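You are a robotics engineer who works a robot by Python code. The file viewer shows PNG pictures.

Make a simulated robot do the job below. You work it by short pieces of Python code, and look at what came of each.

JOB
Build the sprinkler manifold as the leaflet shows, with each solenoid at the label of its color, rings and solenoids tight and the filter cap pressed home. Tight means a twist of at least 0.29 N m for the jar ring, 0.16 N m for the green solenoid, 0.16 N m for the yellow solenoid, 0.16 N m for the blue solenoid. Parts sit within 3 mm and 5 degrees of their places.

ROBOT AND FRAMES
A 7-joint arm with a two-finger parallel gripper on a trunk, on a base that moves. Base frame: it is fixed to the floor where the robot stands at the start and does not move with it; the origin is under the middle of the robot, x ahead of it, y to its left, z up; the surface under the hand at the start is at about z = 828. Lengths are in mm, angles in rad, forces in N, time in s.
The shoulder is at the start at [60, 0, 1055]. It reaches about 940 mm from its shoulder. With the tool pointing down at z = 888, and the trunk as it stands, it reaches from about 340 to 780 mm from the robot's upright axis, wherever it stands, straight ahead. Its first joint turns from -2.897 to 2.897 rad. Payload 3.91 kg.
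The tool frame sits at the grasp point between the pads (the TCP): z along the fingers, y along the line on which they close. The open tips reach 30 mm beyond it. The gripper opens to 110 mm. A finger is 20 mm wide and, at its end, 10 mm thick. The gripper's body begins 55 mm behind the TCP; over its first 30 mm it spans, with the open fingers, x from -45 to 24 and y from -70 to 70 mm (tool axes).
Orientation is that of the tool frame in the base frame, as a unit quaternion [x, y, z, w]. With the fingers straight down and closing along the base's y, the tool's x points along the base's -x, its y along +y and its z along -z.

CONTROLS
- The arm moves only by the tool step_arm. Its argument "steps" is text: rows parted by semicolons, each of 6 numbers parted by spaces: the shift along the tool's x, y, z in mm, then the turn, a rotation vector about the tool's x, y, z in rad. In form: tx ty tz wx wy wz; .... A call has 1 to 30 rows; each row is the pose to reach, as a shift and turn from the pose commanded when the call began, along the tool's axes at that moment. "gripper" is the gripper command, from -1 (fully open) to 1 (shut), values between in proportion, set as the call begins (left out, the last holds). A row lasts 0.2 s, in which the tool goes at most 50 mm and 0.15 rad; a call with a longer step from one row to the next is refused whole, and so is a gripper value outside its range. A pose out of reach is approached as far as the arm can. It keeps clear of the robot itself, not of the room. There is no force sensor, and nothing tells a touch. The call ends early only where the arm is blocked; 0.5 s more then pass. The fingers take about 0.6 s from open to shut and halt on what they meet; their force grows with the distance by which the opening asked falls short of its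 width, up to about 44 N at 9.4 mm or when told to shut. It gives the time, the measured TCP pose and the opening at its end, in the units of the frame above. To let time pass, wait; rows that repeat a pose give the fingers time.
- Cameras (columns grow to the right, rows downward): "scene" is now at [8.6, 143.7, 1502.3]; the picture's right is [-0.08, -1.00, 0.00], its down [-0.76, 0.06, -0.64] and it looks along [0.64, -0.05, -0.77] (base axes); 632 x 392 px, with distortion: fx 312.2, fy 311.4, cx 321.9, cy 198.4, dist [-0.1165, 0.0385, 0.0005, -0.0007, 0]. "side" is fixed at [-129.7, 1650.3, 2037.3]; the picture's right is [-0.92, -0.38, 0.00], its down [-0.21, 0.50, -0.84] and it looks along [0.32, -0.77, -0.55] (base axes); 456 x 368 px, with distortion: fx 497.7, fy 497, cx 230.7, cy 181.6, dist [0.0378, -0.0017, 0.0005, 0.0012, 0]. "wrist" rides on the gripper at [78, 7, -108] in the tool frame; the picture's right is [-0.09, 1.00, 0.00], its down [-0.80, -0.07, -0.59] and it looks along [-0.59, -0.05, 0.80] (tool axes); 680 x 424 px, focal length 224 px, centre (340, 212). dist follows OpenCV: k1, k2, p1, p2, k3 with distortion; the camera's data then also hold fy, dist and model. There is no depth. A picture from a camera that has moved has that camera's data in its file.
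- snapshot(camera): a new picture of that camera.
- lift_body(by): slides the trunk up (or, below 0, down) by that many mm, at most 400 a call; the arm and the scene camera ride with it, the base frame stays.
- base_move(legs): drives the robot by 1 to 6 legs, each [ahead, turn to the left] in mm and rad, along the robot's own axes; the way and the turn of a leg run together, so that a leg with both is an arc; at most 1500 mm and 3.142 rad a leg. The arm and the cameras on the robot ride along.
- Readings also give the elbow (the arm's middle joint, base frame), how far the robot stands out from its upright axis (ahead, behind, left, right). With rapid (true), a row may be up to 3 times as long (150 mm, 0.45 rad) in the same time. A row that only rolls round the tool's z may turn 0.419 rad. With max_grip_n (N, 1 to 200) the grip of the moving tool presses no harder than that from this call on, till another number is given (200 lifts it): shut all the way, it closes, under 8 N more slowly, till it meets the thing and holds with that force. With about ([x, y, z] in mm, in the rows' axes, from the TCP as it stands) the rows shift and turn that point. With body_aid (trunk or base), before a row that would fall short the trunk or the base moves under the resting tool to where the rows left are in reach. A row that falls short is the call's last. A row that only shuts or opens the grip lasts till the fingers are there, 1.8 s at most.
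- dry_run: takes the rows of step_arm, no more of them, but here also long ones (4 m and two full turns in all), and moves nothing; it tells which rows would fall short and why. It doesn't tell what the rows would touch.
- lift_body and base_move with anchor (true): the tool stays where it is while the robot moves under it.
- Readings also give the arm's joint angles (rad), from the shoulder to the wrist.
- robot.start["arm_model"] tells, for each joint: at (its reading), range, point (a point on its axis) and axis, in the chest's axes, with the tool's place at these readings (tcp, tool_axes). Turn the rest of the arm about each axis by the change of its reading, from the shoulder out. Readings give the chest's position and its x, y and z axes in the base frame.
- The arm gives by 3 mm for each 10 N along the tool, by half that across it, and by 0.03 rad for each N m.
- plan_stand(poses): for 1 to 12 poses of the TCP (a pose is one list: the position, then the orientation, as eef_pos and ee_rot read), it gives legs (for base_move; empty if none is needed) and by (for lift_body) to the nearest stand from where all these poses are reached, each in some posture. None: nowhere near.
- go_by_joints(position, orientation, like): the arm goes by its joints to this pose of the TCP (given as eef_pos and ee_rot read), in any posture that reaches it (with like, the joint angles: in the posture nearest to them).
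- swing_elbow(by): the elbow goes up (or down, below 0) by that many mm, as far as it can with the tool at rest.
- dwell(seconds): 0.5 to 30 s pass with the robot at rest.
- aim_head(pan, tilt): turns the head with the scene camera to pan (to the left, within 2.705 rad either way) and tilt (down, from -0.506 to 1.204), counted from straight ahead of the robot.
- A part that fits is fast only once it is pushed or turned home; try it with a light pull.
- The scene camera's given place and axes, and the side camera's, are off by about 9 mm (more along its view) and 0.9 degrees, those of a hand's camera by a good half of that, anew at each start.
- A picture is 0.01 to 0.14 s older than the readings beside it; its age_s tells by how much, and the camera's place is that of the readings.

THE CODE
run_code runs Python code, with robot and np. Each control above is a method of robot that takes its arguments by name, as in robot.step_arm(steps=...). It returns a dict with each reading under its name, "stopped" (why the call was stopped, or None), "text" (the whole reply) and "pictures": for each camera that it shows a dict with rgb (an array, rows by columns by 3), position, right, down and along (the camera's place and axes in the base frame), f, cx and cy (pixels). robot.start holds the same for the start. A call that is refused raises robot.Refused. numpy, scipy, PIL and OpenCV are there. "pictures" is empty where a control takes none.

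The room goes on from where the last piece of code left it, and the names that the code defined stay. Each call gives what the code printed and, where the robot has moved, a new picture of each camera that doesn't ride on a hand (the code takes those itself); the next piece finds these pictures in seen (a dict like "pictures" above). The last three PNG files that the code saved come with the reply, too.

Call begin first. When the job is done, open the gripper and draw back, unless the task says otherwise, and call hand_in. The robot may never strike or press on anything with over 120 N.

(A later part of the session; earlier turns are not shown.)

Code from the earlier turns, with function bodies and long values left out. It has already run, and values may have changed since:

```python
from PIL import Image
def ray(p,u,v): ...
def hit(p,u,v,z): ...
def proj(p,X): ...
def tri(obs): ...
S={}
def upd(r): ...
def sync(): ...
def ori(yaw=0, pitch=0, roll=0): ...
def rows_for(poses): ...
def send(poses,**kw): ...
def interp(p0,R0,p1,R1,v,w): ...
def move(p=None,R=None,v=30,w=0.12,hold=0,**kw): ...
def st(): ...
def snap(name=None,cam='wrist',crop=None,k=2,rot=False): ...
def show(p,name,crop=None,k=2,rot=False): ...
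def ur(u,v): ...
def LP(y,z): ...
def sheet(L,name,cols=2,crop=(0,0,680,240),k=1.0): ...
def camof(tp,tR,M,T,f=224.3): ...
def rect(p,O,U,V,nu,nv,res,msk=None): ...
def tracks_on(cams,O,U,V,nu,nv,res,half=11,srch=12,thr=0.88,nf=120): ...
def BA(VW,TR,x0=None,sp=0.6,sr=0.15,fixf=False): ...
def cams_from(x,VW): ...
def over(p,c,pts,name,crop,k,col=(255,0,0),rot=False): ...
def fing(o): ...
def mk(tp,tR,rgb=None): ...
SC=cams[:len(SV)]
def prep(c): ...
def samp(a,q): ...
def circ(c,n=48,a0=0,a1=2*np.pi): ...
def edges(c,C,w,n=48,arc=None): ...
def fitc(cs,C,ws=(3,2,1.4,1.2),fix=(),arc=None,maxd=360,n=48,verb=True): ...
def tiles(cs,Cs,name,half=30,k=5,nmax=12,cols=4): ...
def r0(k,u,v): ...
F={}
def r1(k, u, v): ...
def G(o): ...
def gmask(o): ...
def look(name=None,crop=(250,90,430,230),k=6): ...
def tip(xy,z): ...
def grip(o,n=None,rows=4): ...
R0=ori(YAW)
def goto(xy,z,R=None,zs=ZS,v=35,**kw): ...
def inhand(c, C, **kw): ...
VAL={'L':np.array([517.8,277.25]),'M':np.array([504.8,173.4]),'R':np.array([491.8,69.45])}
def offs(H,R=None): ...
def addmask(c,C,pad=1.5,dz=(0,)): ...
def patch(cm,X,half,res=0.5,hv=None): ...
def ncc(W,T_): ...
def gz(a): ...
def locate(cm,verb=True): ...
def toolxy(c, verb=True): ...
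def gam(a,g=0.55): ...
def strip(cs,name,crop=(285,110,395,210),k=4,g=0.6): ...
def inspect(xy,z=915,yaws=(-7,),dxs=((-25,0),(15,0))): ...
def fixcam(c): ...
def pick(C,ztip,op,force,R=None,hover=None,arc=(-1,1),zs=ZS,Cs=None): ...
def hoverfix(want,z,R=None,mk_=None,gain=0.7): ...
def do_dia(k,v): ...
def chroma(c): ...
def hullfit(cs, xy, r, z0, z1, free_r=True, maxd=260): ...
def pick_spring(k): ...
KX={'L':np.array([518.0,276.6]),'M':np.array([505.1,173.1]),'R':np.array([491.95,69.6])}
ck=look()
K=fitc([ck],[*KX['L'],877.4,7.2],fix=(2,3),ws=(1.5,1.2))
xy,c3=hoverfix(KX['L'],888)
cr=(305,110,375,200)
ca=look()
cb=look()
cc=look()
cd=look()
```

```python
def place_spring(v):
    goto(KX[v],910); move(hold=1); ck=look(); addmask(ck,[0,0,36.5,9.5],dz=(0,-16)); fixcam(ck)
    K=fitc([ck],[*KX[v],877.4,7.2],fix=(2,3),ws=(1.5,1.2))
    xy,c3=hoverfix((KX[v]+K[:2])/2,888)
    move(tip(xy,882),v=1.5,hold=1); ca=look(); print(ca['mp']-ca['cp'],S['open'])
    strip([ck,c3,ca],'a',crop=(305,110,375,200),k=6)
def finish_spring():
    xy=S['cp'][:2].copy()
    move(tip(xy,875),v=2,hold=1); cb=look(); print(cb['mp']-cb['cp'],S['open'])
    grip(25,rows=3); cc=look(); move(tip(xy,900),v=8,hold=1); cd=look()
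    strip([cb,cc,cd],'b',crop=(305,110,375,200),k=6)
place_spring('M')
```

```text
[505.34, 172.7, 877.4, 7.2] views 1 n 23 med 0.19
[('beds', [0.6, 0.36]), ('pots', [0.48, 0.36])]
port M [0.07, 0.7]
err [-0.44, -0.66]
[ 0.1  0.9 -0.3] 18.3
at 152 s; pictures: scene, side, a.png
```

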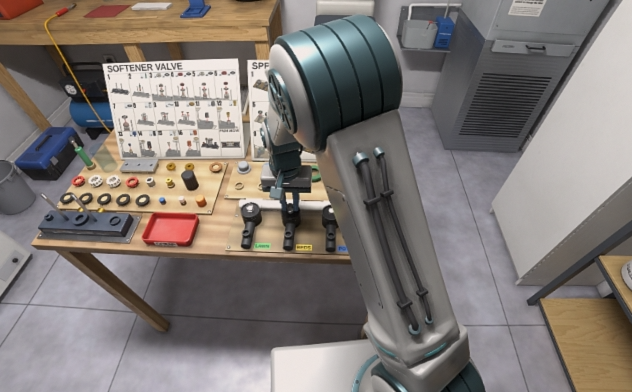

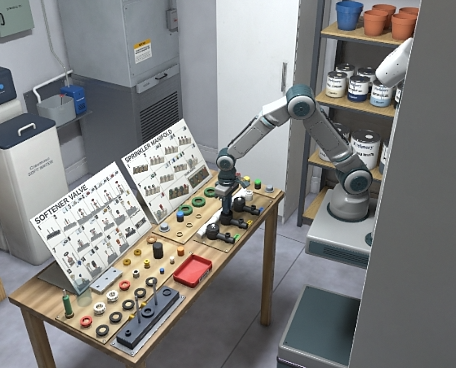

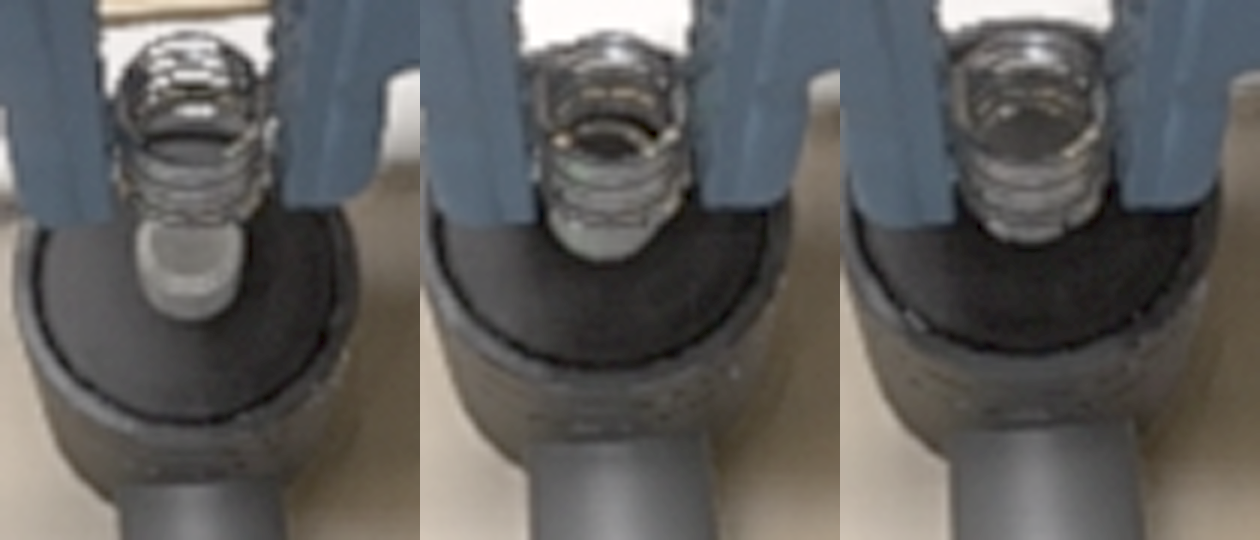

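```python
finish_spring()
sc=pick_spring('sp3')
import shutil; shutil.copy('a.png','c.png')
```

```text
[-1.   0.1  0.6] 18.3
opening 18.3
t 164.3 p [589.5  38.3 925.6] cmd [590.1  38.2 925. ] rot err deg [-0.34, 0.14, 0.12] open 18.3 q [-0.22, 0.63, -0.2, 1.71, 0.16, 0.82, 0.07]
at 164 s; pictures: scene, side, b.png, a.png, c.png
```

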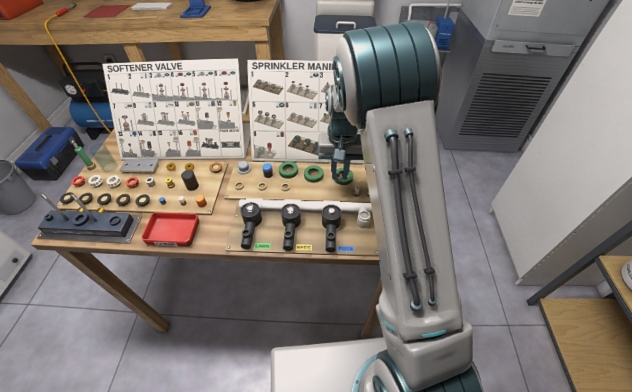

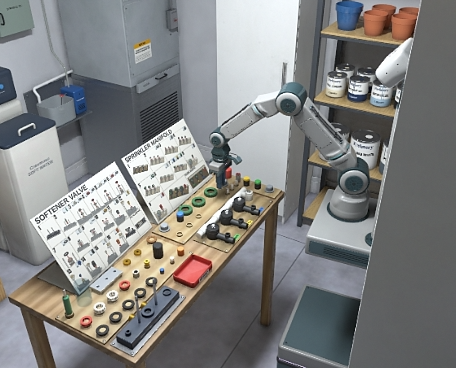

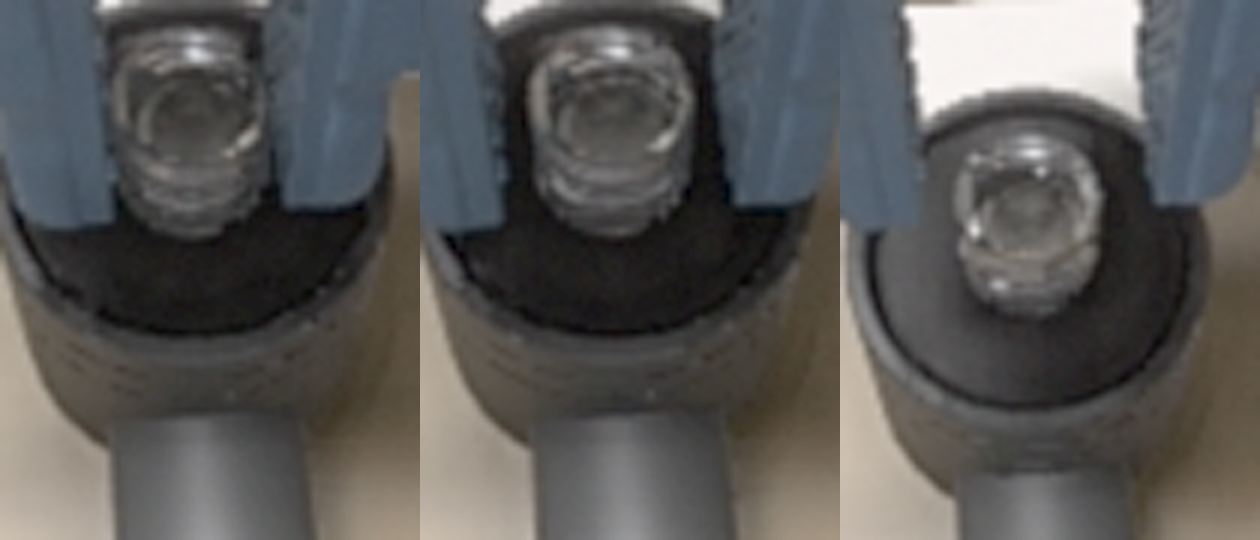

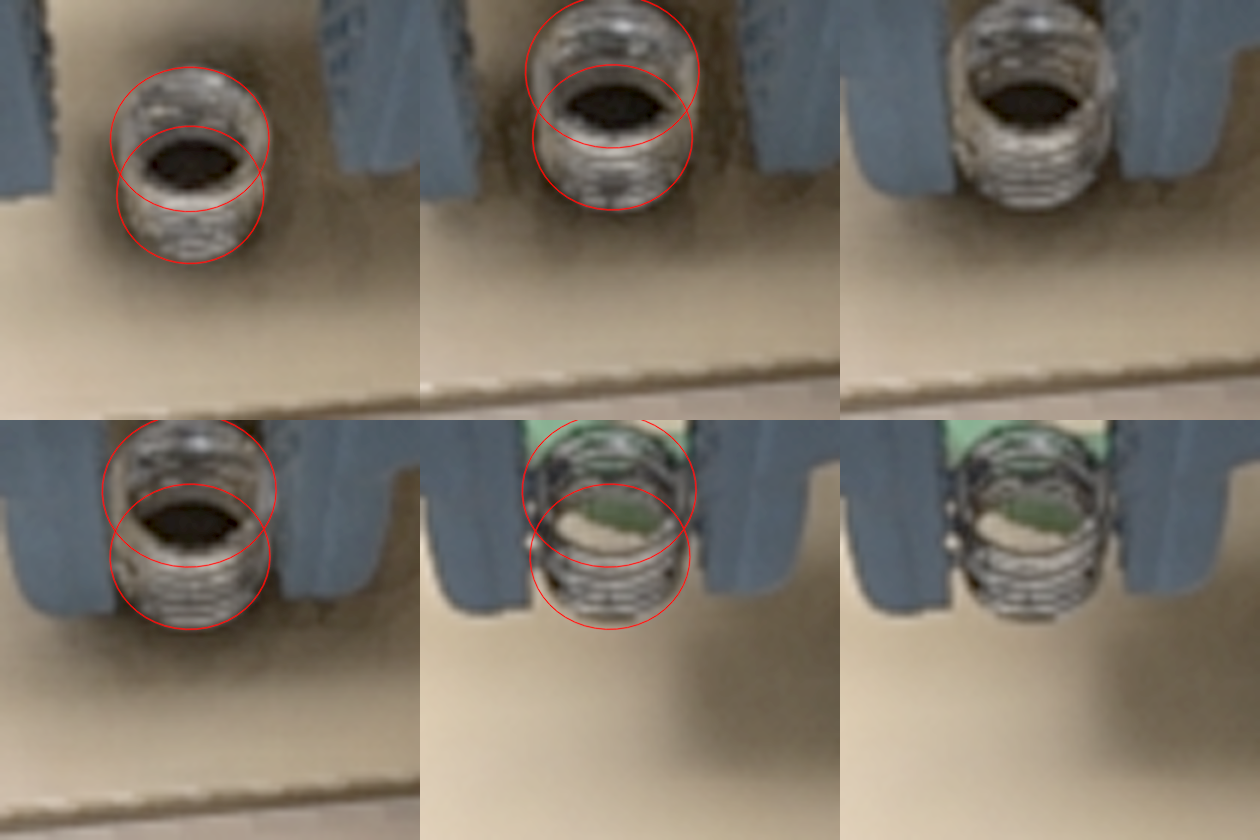

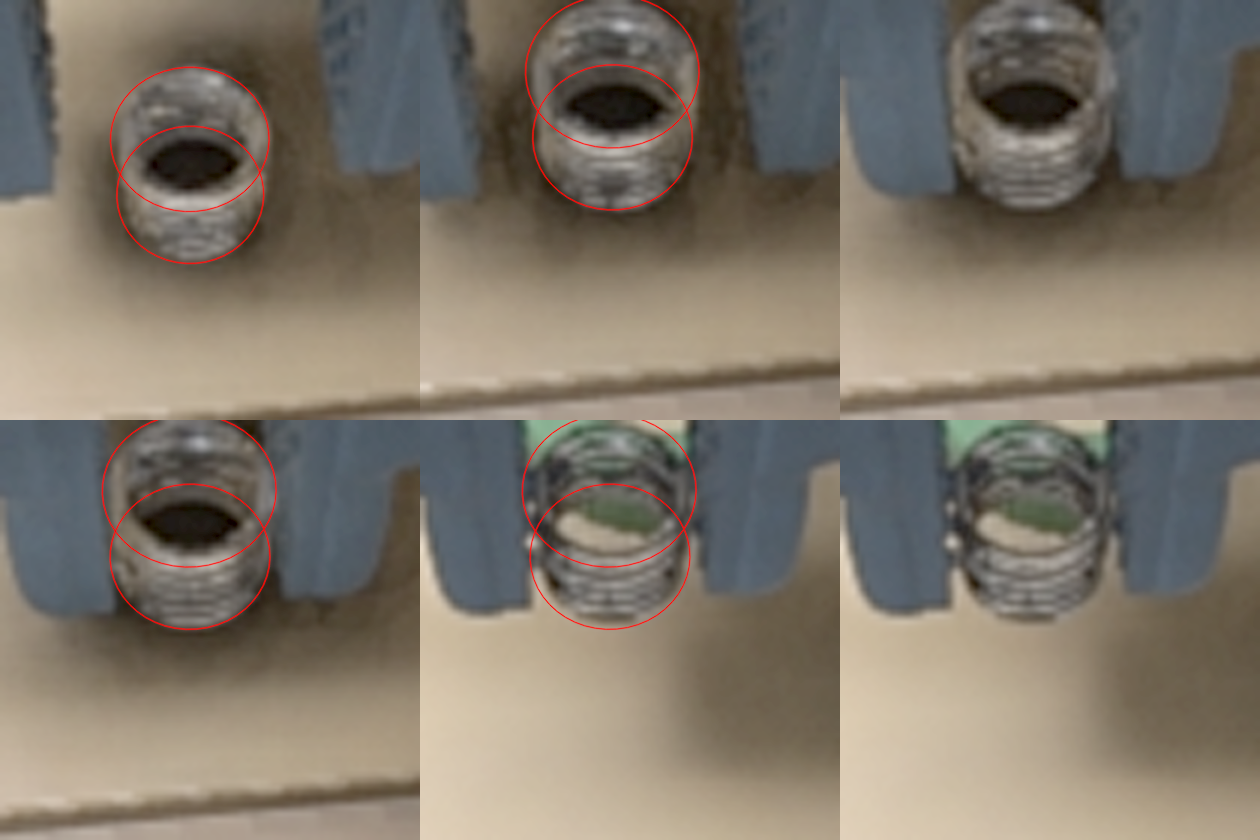

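```python
place_spring('R')
```

```text
[491.71, 69.31, 877.4, 7.2] views 1 n 30 med 0.23
[('pots', [-0.6, 0.12]), ('s3', [-0.63, 0.4])]
port R [-0.1, -0.08]
err [0.28, 0.21]
[ 0.1 -0.4 -0. ] 18.3
at 171 s; pictures: scene, side, a.png
```

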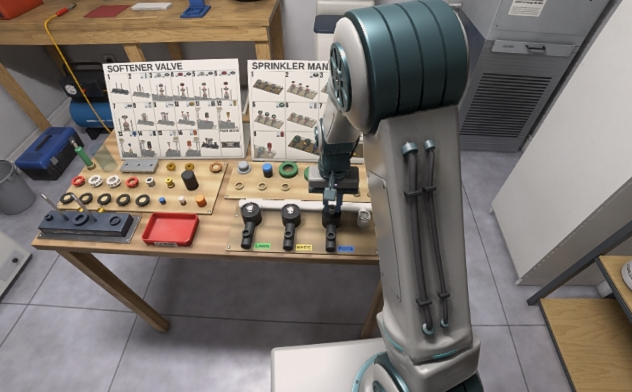

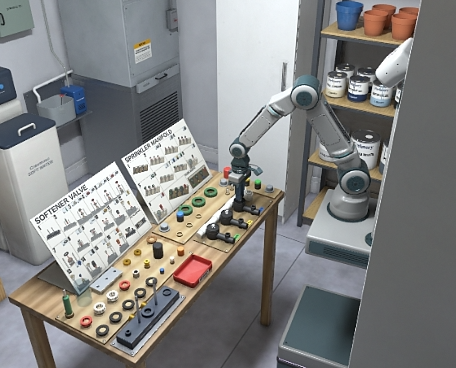

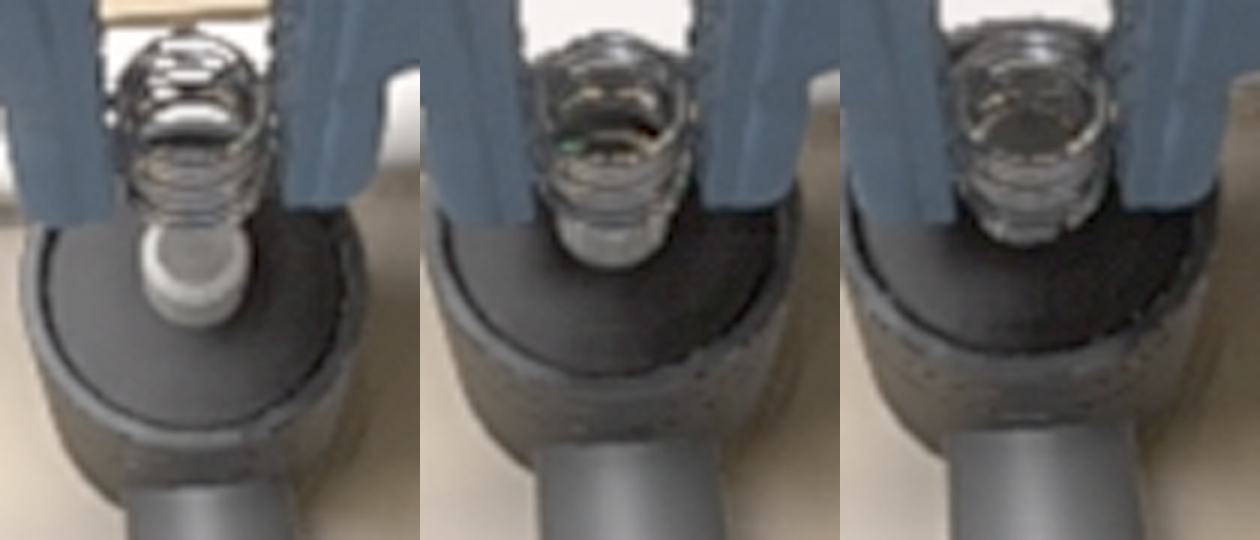

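```python
finish_spring()
move(tip(S['cp'],930),gripper=-1)
cs=[]
for xy in [(500,-10),(490,120),(510,225),(560,330)]:
    move(tip(xy,925),R0,hold=1); cs.append(fixcam(look()))
Image.fromarray(np.vstack([tiles(cs,[[*KX[v],866.6,9.7],[*KX[v],883.3,9.7]],None,half=30,k=5,nmax=4) for v in 'LMR'])).save('a.png')
for y in (-7,10,25):
    print(robot.dry_run(steps=rows_for([(tip((710,314),915),ori(y)),(tip((710,314),836),ori(y))]))['text'])
```

```text
[-0.9 -0.3  0.9] 18.3
every row is in reach
every row is in reach
every row is in reach
at 180 s; pictures: scene, side, b.png, a.png
```

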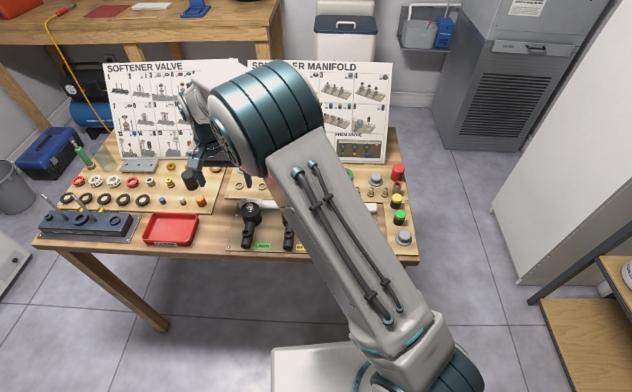

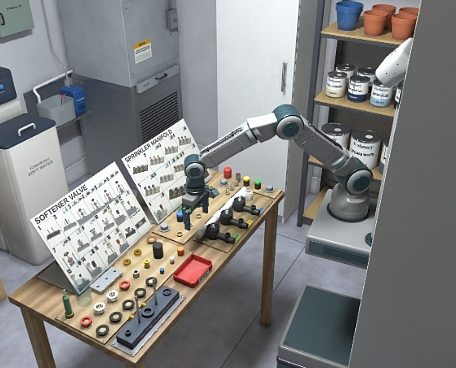

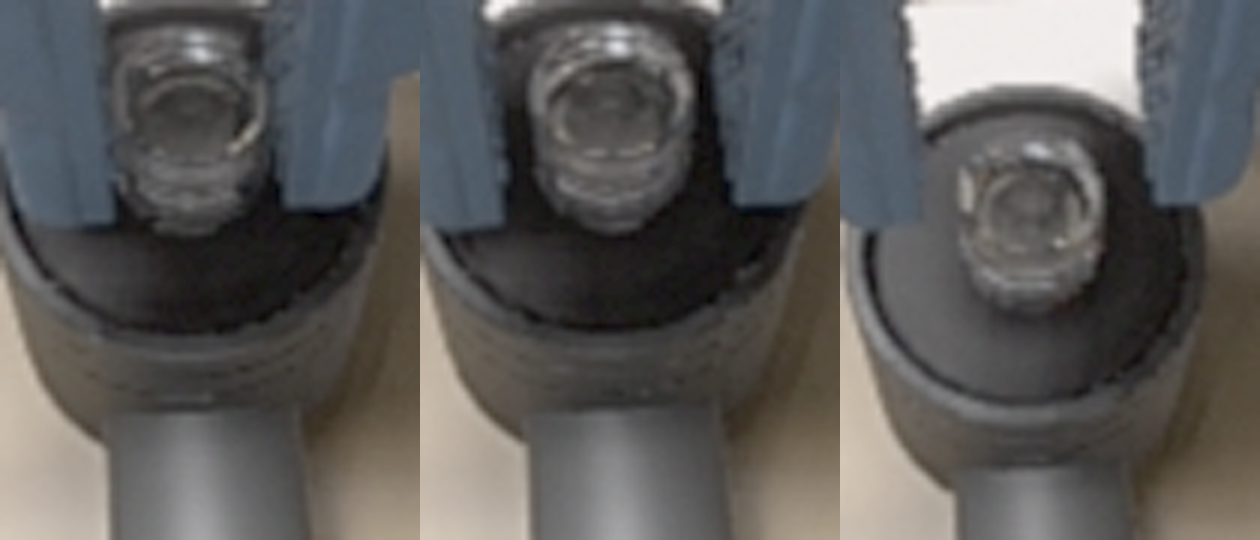

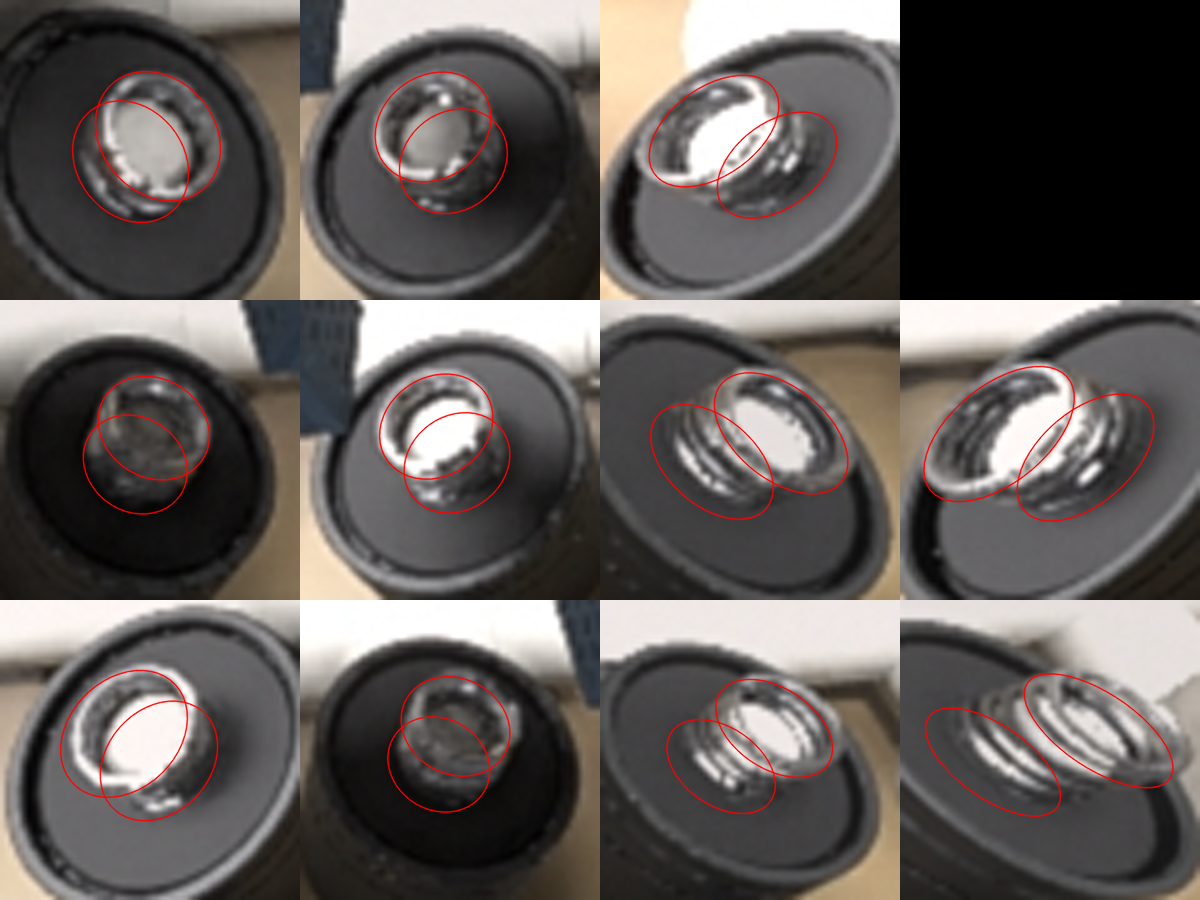

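```python
cb1=[]
for xy,z,y in [((660,350),915,-7),((690,260),915,10),((709.5,314),900,22)]:
    move(tip(xy,z),ori(y),hold=1); st(); cb1.append(look())
F['b1']=fitc(SC+cb1,[709.5,314,851,12.65],arc=(-1,1),fix=(3,),ws=(2,1.5,1.2))
F['b1d']=fitc(SC+cb1,[*F['b1'][:2],830,21.3],arc=(0,1),ws=(2,1.5,1.2))
F['sB']=fitc(SC+cb1,F['sB'],arc=(-1,0.1),ws=(2,1.5,1.2))
tiles(cb1,[F['b1'],F['b1d']],'a',half=38,k=6,cols=3);
```

```text
t 181.6 p [657.2 349.9 947.9] cmd [660. 350. 945.] rot err deg [-0.11, 0.01, 0.23] open 109.6 q [-0.58, 1.04, -0.13, 0.82, 0.12, 1.29, 0.6]
t 182.9 p [689.4 261.6 945.7] cmd [690. 260. 945.] rot err deg [-0.11, -0.01, 0.21] open 109.6 q [-0.43, 0.99, -0.08, 0.92, 0.07, 1.23, 0.18]
t 183.9 p [709.  314.9 930. ] cmd [709.5 314.  930. ] rot err deg [-0.25, 0.07, 0.15] open 109.6 q [-0.46, 1.22, -0.04, 0.49, 0.04, 1.43, 0.06]
[711.9, 313.7, 851.36, 12.65] views 6 n 199 med 0.3
[711.66, 313.05, 833.35, 21.73] views 6 n 126 med 0.33
[681.37, 268.53, 864.6, 13.51] views 4 n 86 med 0.17
at 184 s; pictures: scene, side, a.png
```

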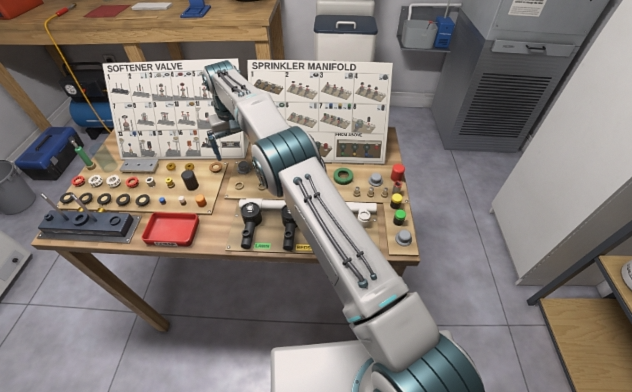

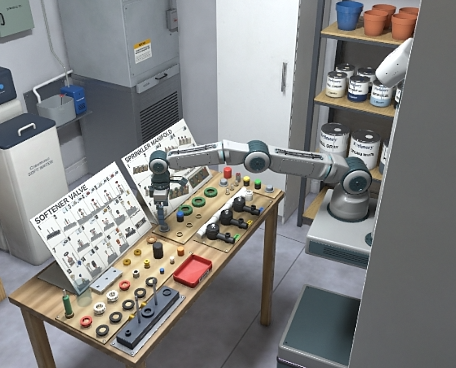

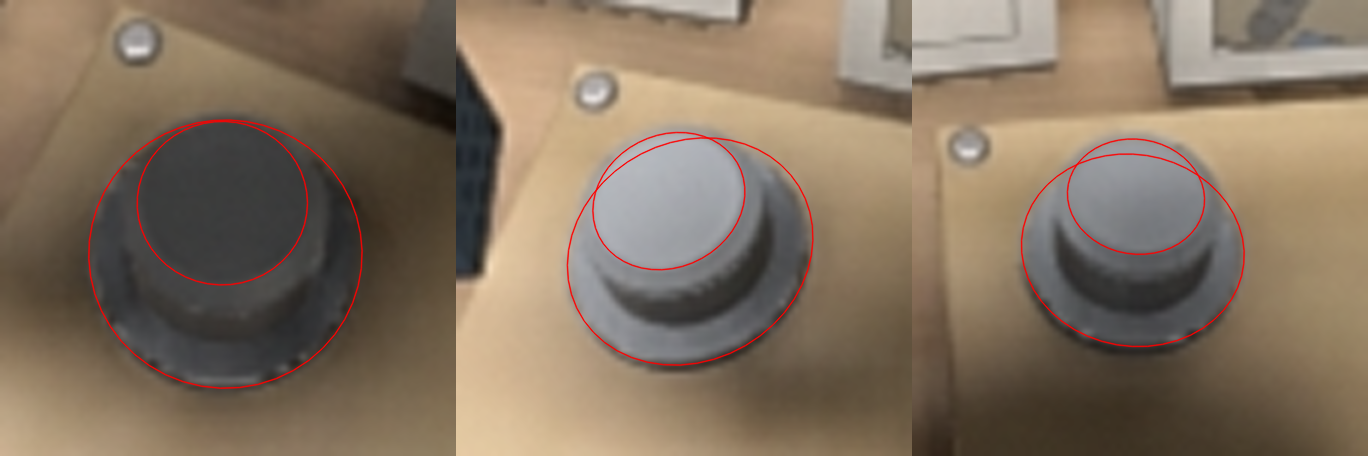

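```python
def pick_bonnet(xy,R):
    if S['cp'][2]<929: move(tip(S['cp'],900),v=25)
    grip(42,rows=3)
    goto(xy,862,R,zs=900 if np.linalg.norm(S['cp'][:2]-xy)<20 else 915); c=look()
    A=fitc([c],[*xy,851,12.65],fix=(2,3),ws=(1.5,1.2)); B=fitc([c],[*xy,828,21.5],fix=(2,3),ws=(1.5,1.2),arc=(0.1,1))
    print('corr',A[:2]-c['tp'][:2],B[:2]-c['tp'][:2]); st()
    move(tip(xy,835),v=6,hold=1); c0=look()
    print('opening',grip(0,14,rows=6)); c1=look()
    move(tip(xy,900),v=10,hold=1); c2=look(); st()
    H1,t=inhand(c2,[0,0,14,12.65],fix=(2,3),nomask=1,ws=(1.5,1.2));H2,t=inhand(c2,[0,0,37,21.5],fix=(2,3),arc=(0.3,1),ws=(1.5,1.2))
    cr=(290,110,390,215)
    Image.fromarray(gam(np.hstack([over(c,c,[circ(A),circ(B)],None,cr,4,rot=True),over(c1,t,[],None,cr,4,rot=True),over(c2,t,[circ(H1),circ(H2)],None,cr,4,rot=True)]),0.6)).save('a.png')
    return H1,H2,c2
H1,H2,c2=pick_bonnet(np.array([711.8,313.6]),ori(22))
```

```text
[712.51, 313.88, 851.0, 12.65] views 1 n 40 med 0.18
[711.94, 313.49, 828.0, 21.5] views 1 n 18 med 0.2
corr [ 1.1 -0.2] [ 0.5 -0.6]
t 191.4 p [710.8 315.2 891.1] cmd [711.8 313.6 892. ] rot err deg [-0.02, 0.11, 0.01] open 42.1 q [-0.46, 1.26, -0.03, 0.52, 0.04, 1.36, 0.05]
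opening 30.3
t 197.1 p [712.  314.6 930.8] cmd [711.8 313.6 930. ] rot err deg [-0.02, 0.11, 0.01] open 30.3 q [-0.46, 1.24, -0.03, 0.46, 0.03, 1.44, 0.06]
[-1.09, -0.37, 14.0, 12.65] views 1 n 38 med 0.21
[-0.92, -1.27, 37.0, 21.5] views 1 n 12 med 0.11
at 197 s; pictures: scene, side, a.png
```

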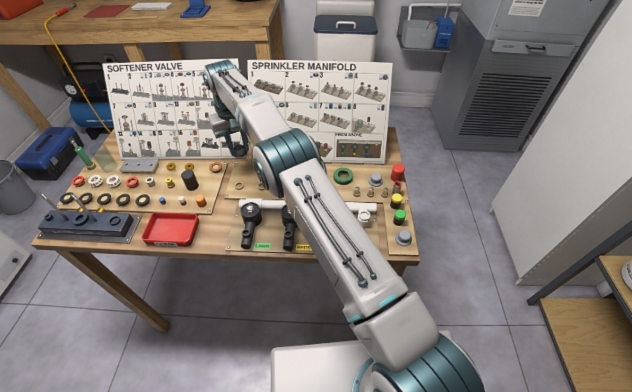

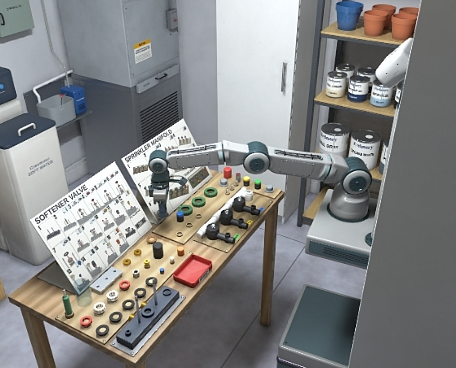

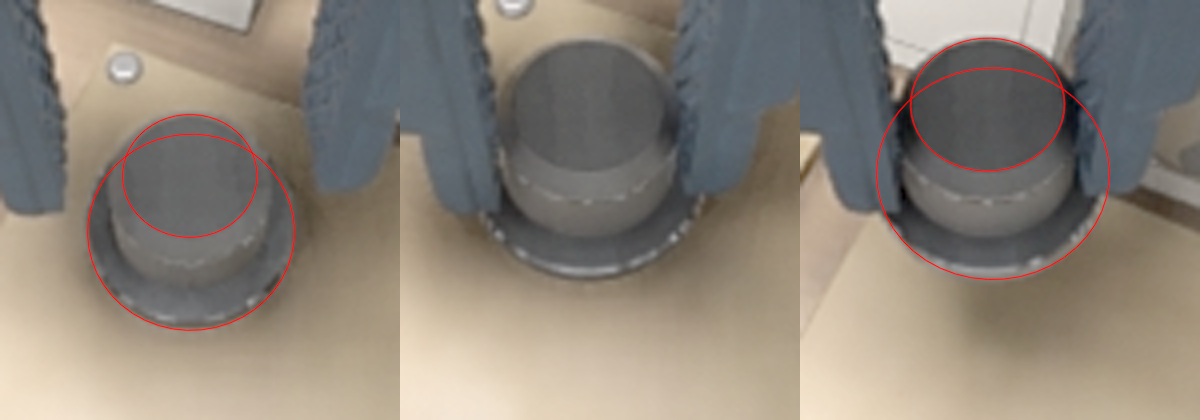

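```python
def bonnet_over(v,H):
    want=VAL[v]-offs(H,R0)
    xy,c3=hoverfix(want,896)
    move(tip(xy,881),v=3,hold=2); ca=look(); print(ca['mp']-ca['cp'],S['open'])
    e_=toolxy(ca)-want; print('err2',e_.round(2).tolist())
    Hn,t=inhand(ca,[H[0],H[1],14,12.65],fix=(2,3),nomask=1,ws=(1.5,1.2))
    strip([c3,ca],'a',crop=(290,105,390,215),k=5)
    return xy-0.6*e_
xy=bonnet_over('L',[-0.9,-0.2])
```

```text
[('lawn', [0.54, 0.03]), ('beds', [0.56, 0.03]), ('s1', [0.47, 0.1])]
port L [-0.21, 0.41]
err [-0.34, -0.23]
[0.2 0.3 0.6] 30.3
[('lawn', [0.76, 0.28]), ('beds', [0.79, 0.36]), ('s1', [0.68, 0.38])]
port L [-0.16, 0.53]
err2 [-0.17, -0.08]
[-1.13, -0.27, 14.0, 12.65] views 1 n 41 med 0.23
at 203 s; pictures: scene, side, a.png
```

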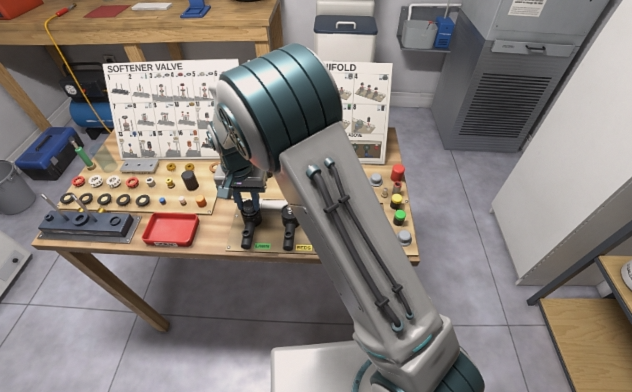

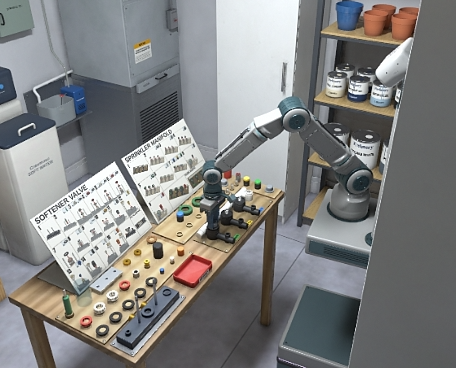

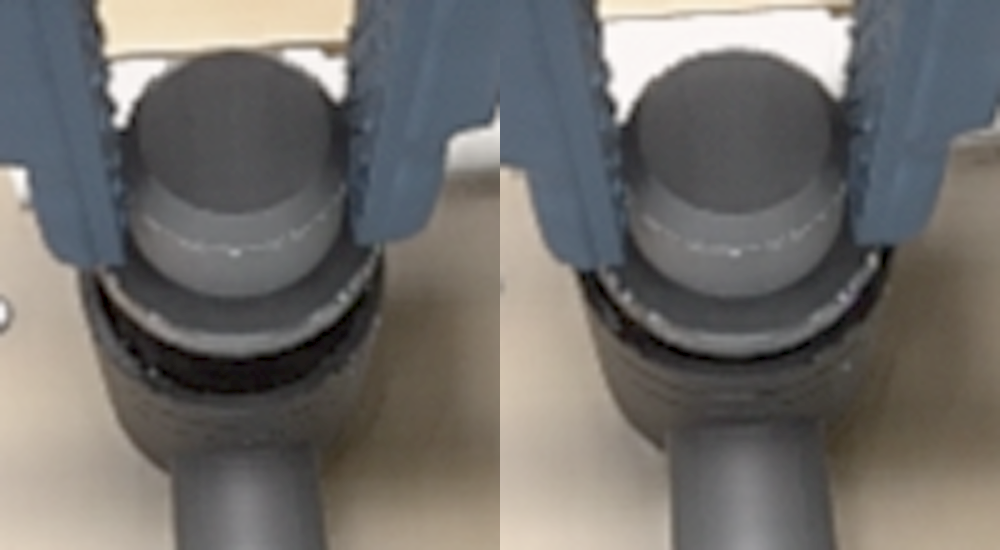

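```python
def bonnet_down(v,xy):
    move(tip(xy,874.5),v=1.5,hold=1); cb=look(); print(cb['mp']-cb['cp'],S['open'])
    inhand(cb,[-0.5,-0.2,14,12.65],fix=(2,3),nomask=1,ws=(2,1.5,1.2))
    grip(38,rows=3); cc=look(); move(tip(xy,905),v=8,hold=1); cd=look()
    strip([cb,cc,cd],'b',crop=(290,105,390,215),k=4)
    move(tip(xy,925),gripper=-1)
    cs=[fixcam(c_) for c_ in inspect(VAL[v],925,dxs=((0,-40),(40,0),(0,40)))]
    K=fitc(cs,[*VAL[v],890,12.65],fix=(3,),ws=(2.5,1.5,1.2)); print(K[:2]-VAL[v])
    tiles(cs,[K],'a',half=45,k=5,cols=3); return K
BK={}
BK['L']=bonnet_down('L',xy)
```

```text
[ 0.1 -0.2  1.6] 30.3
[-1.15, -0.44, 14.0, 12.65] views 1 n 42 med 0.18
[517.83, 277.54, 892.16, 12.65] views 3 n 114 med 0.34
[0.  0.3]
at 210 s; pictures: scene, side, b.png, a.png
```

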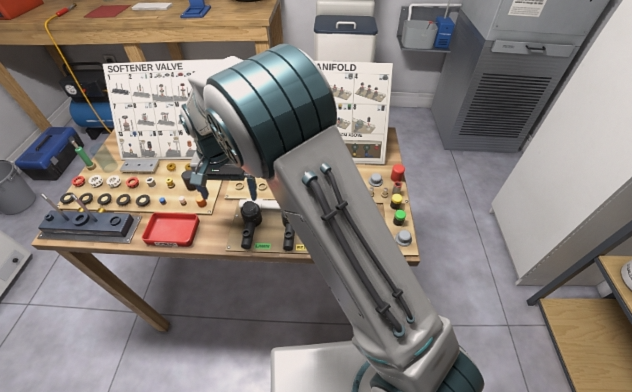

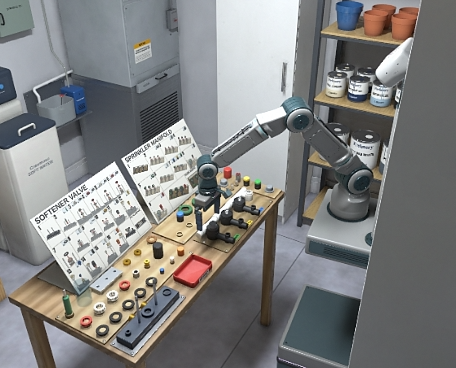

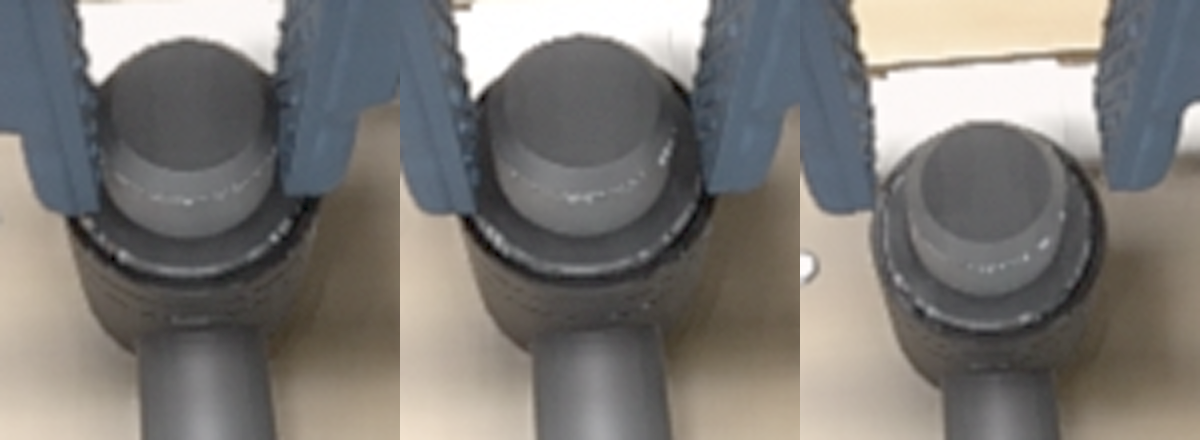

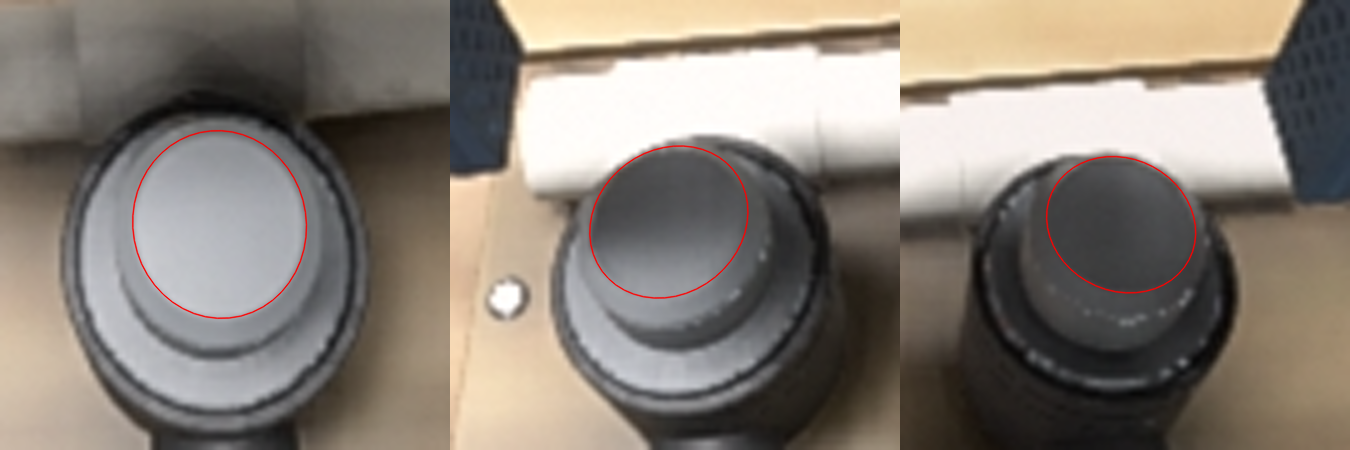

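```python
for k in ['sG','sY','sB']:
    fitc(SC,[*F[k][:2],827,13.3],fix=(0,1),arc=(0.1,1),ws=(2,1.5,1.2))
fitc(SC,[*F['cap'][:2],827,17.5],fix=(0,1),arc=(0.1,1),ws=(2,1.5,1.2))
fitc(SC,[*F['b3'][:2],827,21.5],fix=(0,1),arc=(0.1,1),ws=(1.5,1.2))
ZS=925
def pick_bonnet(xy,R):
    move(tip(S['cp'],925),v=25)
    grip(42,rows=3)
    goto(xy,872,R,zs=925); c=look()
    A=fitc([c],[*xy,851,12.65],fix=(2,3),ws=(1.5,1.2)); B=fitc([c],[*xy,827,21.5],fix=(2,3),ws=(1.5,1.2),arc=(0.1,1))
    print('corr',A[:2]-c['tp'][:2],B[:2]-c['tp'][:2]); st()
    move(tip(xy,835),v=6,hold=1); c0=look()
    print('opening',grip(0,14,rows=6)); c1=look()
    move(tip(xy,900),v=10,hold=1); c2=look(); st()
    H1,t=inhand(c2,[0,0,14,12.65],fix=(2,3),nomask=1,ws=(1.5,1.2));H2,t=inhand(c2,[0,0,37,21.5],fix=(2,3),arc=(0.3,1),ws=(1.5,1.2))
    cr=(290,110,390,215)
    Image.fromarray(gam(np.hstack([over(c,c,[circ(A),circ(B)],None,cr,4,rot=True),over(c1,t,[],None,cr,4,rot=True),over(c2,t,[circ(H1),circ(H2)],None,cr,4,rot=True)]),0.6)).save('c.png')
    return H1,H2,c2
goto.__defaults__=(None,925,35)
# neighbours of b2 in the tool's axes for some yaws
def nb(xy,yaw,keys):
    for k in keys:
        d_=F[k][:2]-xy; a=np.radians(yaw); print(' ',k,'ahead %.0f left %.0f r %.0f top %.0f'%(d_@[np.cos(a),np.sin(a)],d_@[-np.sin(a),np.cos(a)],F[k][3],F[k][2]))
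for y in (-7,20):
    print(y);nb(F['b2'][:2],y,['cap','flt','p3','p2','r3'])
nb(F['b3'][:2],-7,['sG','fb'])
```

```text
[475.68, -109.23, 828.92, 13.81] views 10 n 194 med 0.2
[531.14, -113.78, 828.43, 13.62] views 10 n 218 med 0.2
[681.37, 268.53, 828.93, 13.25] views 6 n 103 med 0.18
[635.93, -143.63, 828.76, 17.75] views 5 n 108 med 0.18
[421.1, -109.66, 828.1, 21.63] views 7 n 118 med 0.2
-7
  cap ahead 17 left -64 r 18 top 869
  flt ahead -43 left -55 r 11 top 866
  p3 ahead -53 left -21 r 5 top 856
  p2 ahead -53 left 19 r 5 top 854
  r3 ahead 9 left 96 r 29 top 843
20
  cap ahead -14 left -65 r 18 top 869
  flt ahead -64 left -29 r 11 top 866
  p3 ahead -57 left 6 r 5 top 856
  p2 ahead -39 left 41 r 5 top 854
  r3 ahead 52 left 81 r 29 top 843
  sG ahead 54 left 7 r 14 top 863
  fb ahead 48 left 101 r 15 top 863
at 210 s; pictures: none, as the robot has not moved
```

```python
H1,H2,c2=pick_bonnet(np.array([626.85,-77.8]),R0)
```

```text
[627.6, -78.62, 851.0, 12.65] views 1 n 40 med 0.19
[627.02, -78.46, 827.0, 21.5] views 1 n 22 med 0.11
corr [ 0.5 -1. ] [-0.1 -0.8]
t 219.8 p [626.8 -77.7 900.9] cmd [626.9 -77.8 902. ] rot err deg [-0.11, 0.01, 0.12] open 41.5 q [-0.0, 0.75, -0.2, 1.55, 0.18, 0.86, -0.14]
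opening 30.3
t 225.7 p [627.3 -76.5 929.4] cmd [626.9 -77.8 930. ] rot err deg [-0.12, -0.11, 0.12] open 30.3 q [-0.0, 0.7, -0.2, 1.54, 0.17, 0.91, -0.13]
[0.14, -0.31, 14.0, 12.65] views 1 n 39 med 0.19
[0.25, 0.18, 37.0, 21.5] views 1 n 13 med 0.35
at 226 s; pictures: scene, side, c.png
```

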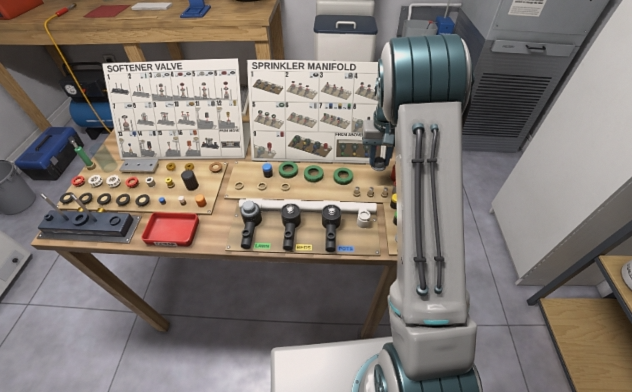

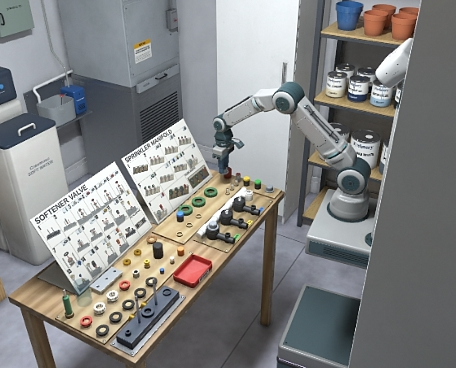

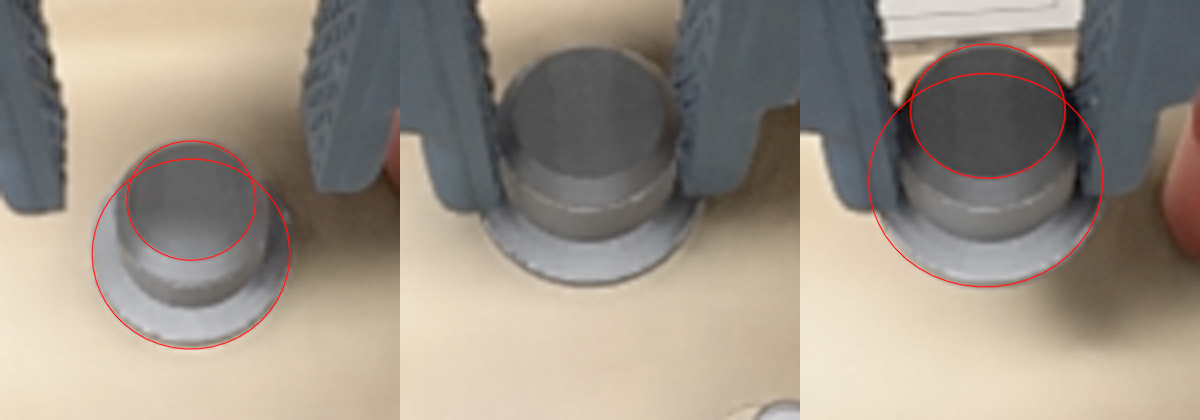

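```python
xy=bonnet_over('M',[0.15,-0.2])
```

```text
[('beds', [0.18, -0.17]), ('pots', [0.21, -0.0])]
port M [-0.2, 0.41]
err [0.32, 0.34]
[ 0.5 -0.6 -0. ] 30.3
[('beds', [0.46, 0.15])]
port M [-0.05, 0.48]
err2 [-0.17, -0.85]
[0.19, -0.36, 14.0, 12.65] views 1 n 41 med 0.21
at 232 s; pictures: scene, side, a.png
```

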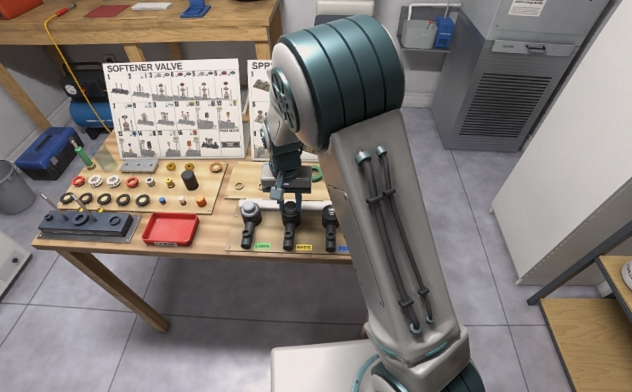

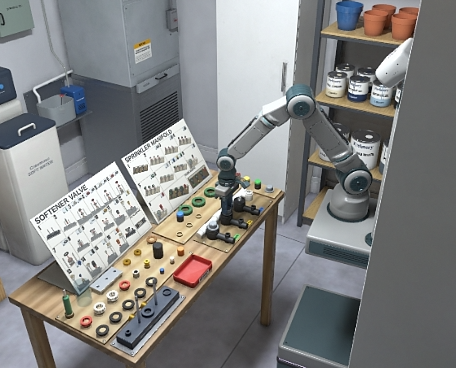

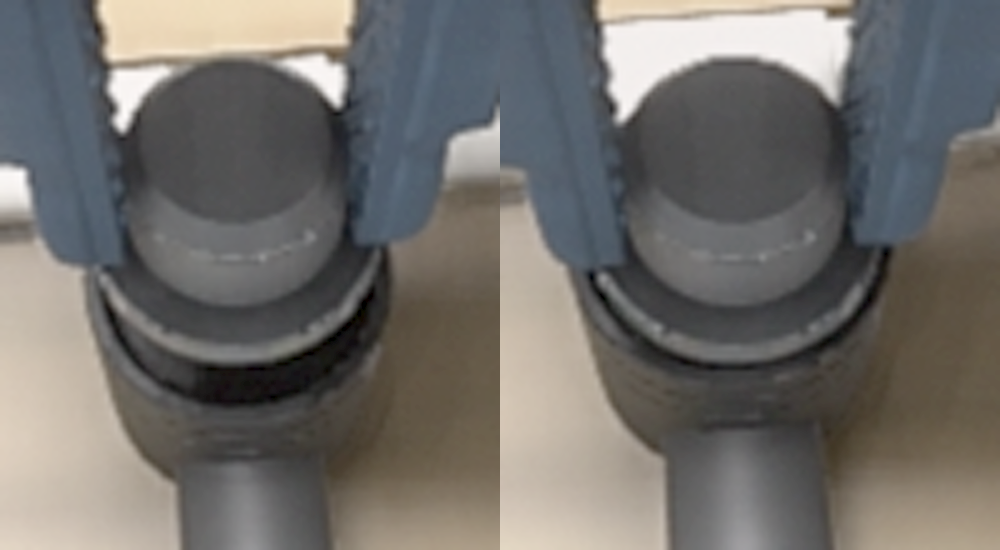

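```python
BK['M']=bonnet_down('M',xy-[0,0.15])
```

```text
[-0.3 -0.1  1.3] 30.3
[0.17, -0.39, 14.0, 12.65] views 1 n 40 med 0.2
[504.29, 173.08, 891.22, 12.65] views 3 n 124 med 0.25
[-0.5 -0.3]
at 239 s; pictures: scene, side, b.png, a.png
```

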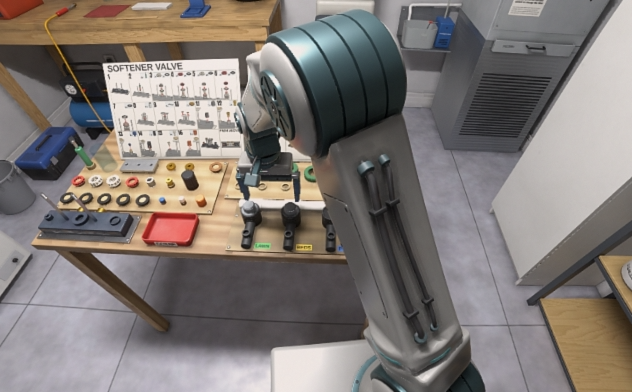

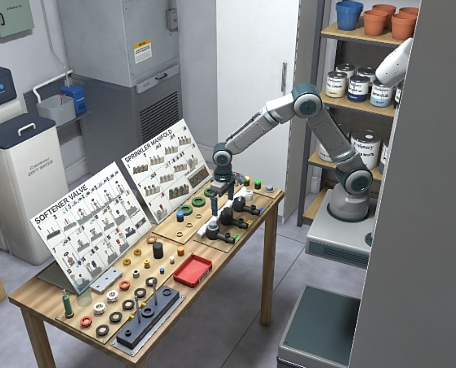

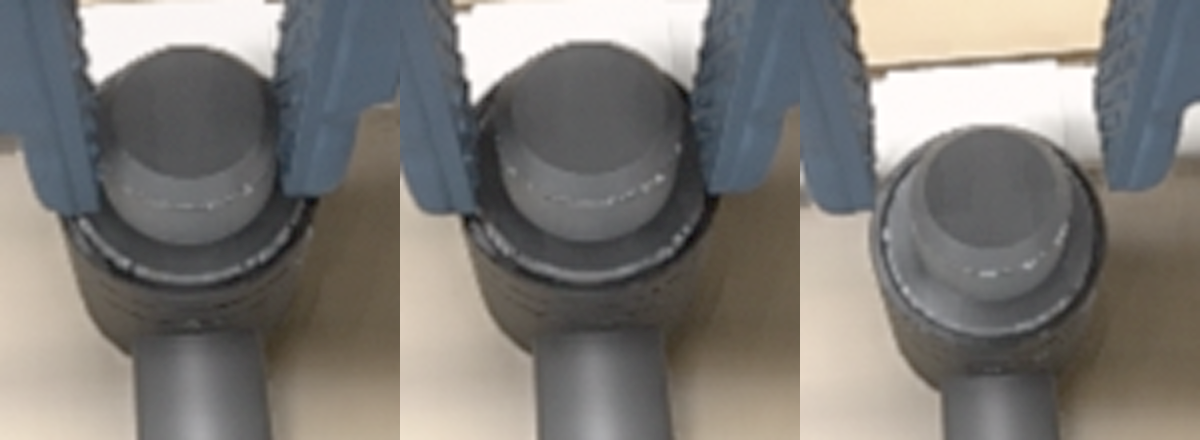

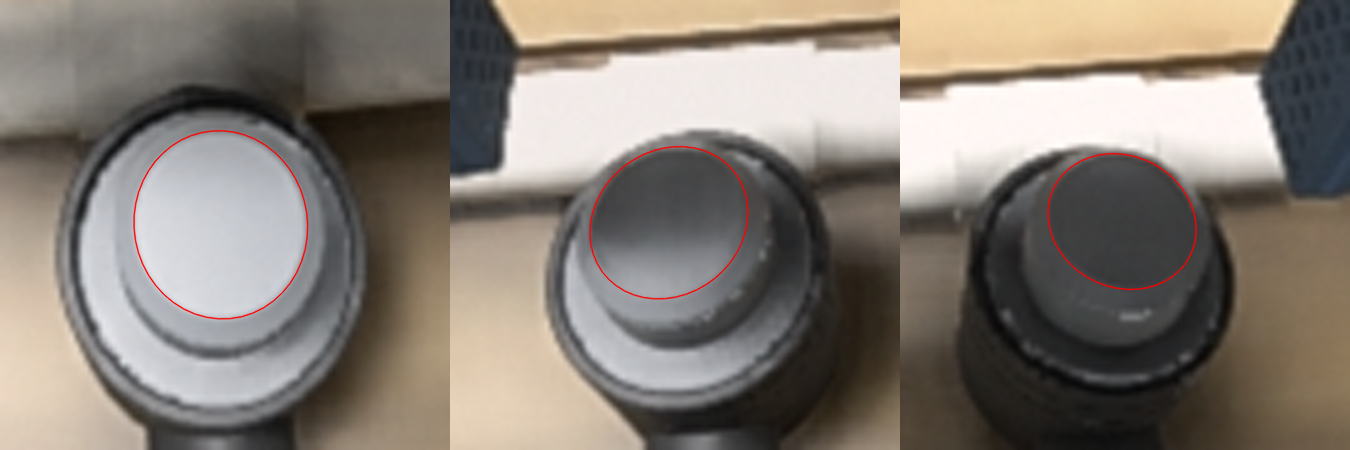

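```python
print(robot.dry_run(steps=rows_for([(tip((421.1,-109.7),925),R0),(tip((421.1,-109.7),835),R0)]))['text'])
H1,H2,c2=pick_bonnet(np.array([421.1,-109.65]),R0)
```

```text
every row is in reach
[421.37, -110.03, 851.0, 12.65] views 1 n 38 med 0.15
[420.76, -109.73, 827.0, 21.5] views 1 n 21 med 0.12
corr [0.  0.2] [-0.6  0.6]
t 248.2 p [ 421.3 -110.4  902.5] cmd [ 421.1 -109.7  902. ] rot err deg [-0.01, -0.11, 0.0] open 42.2 q [0.03, 0.39, -0.3, 2.26, 0.23, 0.52, -0.39]
opening 30.0
t 254.3 p [ 419.7 -110.3  930.5] cmd [ 421.1 -109.7  930. ] rot err deg [0.11, -0.01, 0.0] open 30.0 q [0.01, 0.32, -0.33, 2.24, 0.18, 0.6, -0.35]
[-0.27, -0.35, 14.0, 12.65] views 1 n 42 med 0.22
[0.06, -0.37, 37.0, 21.5] views 1 n 13 med 0.25
at 254 s; pictures: scene, side, c.png
```

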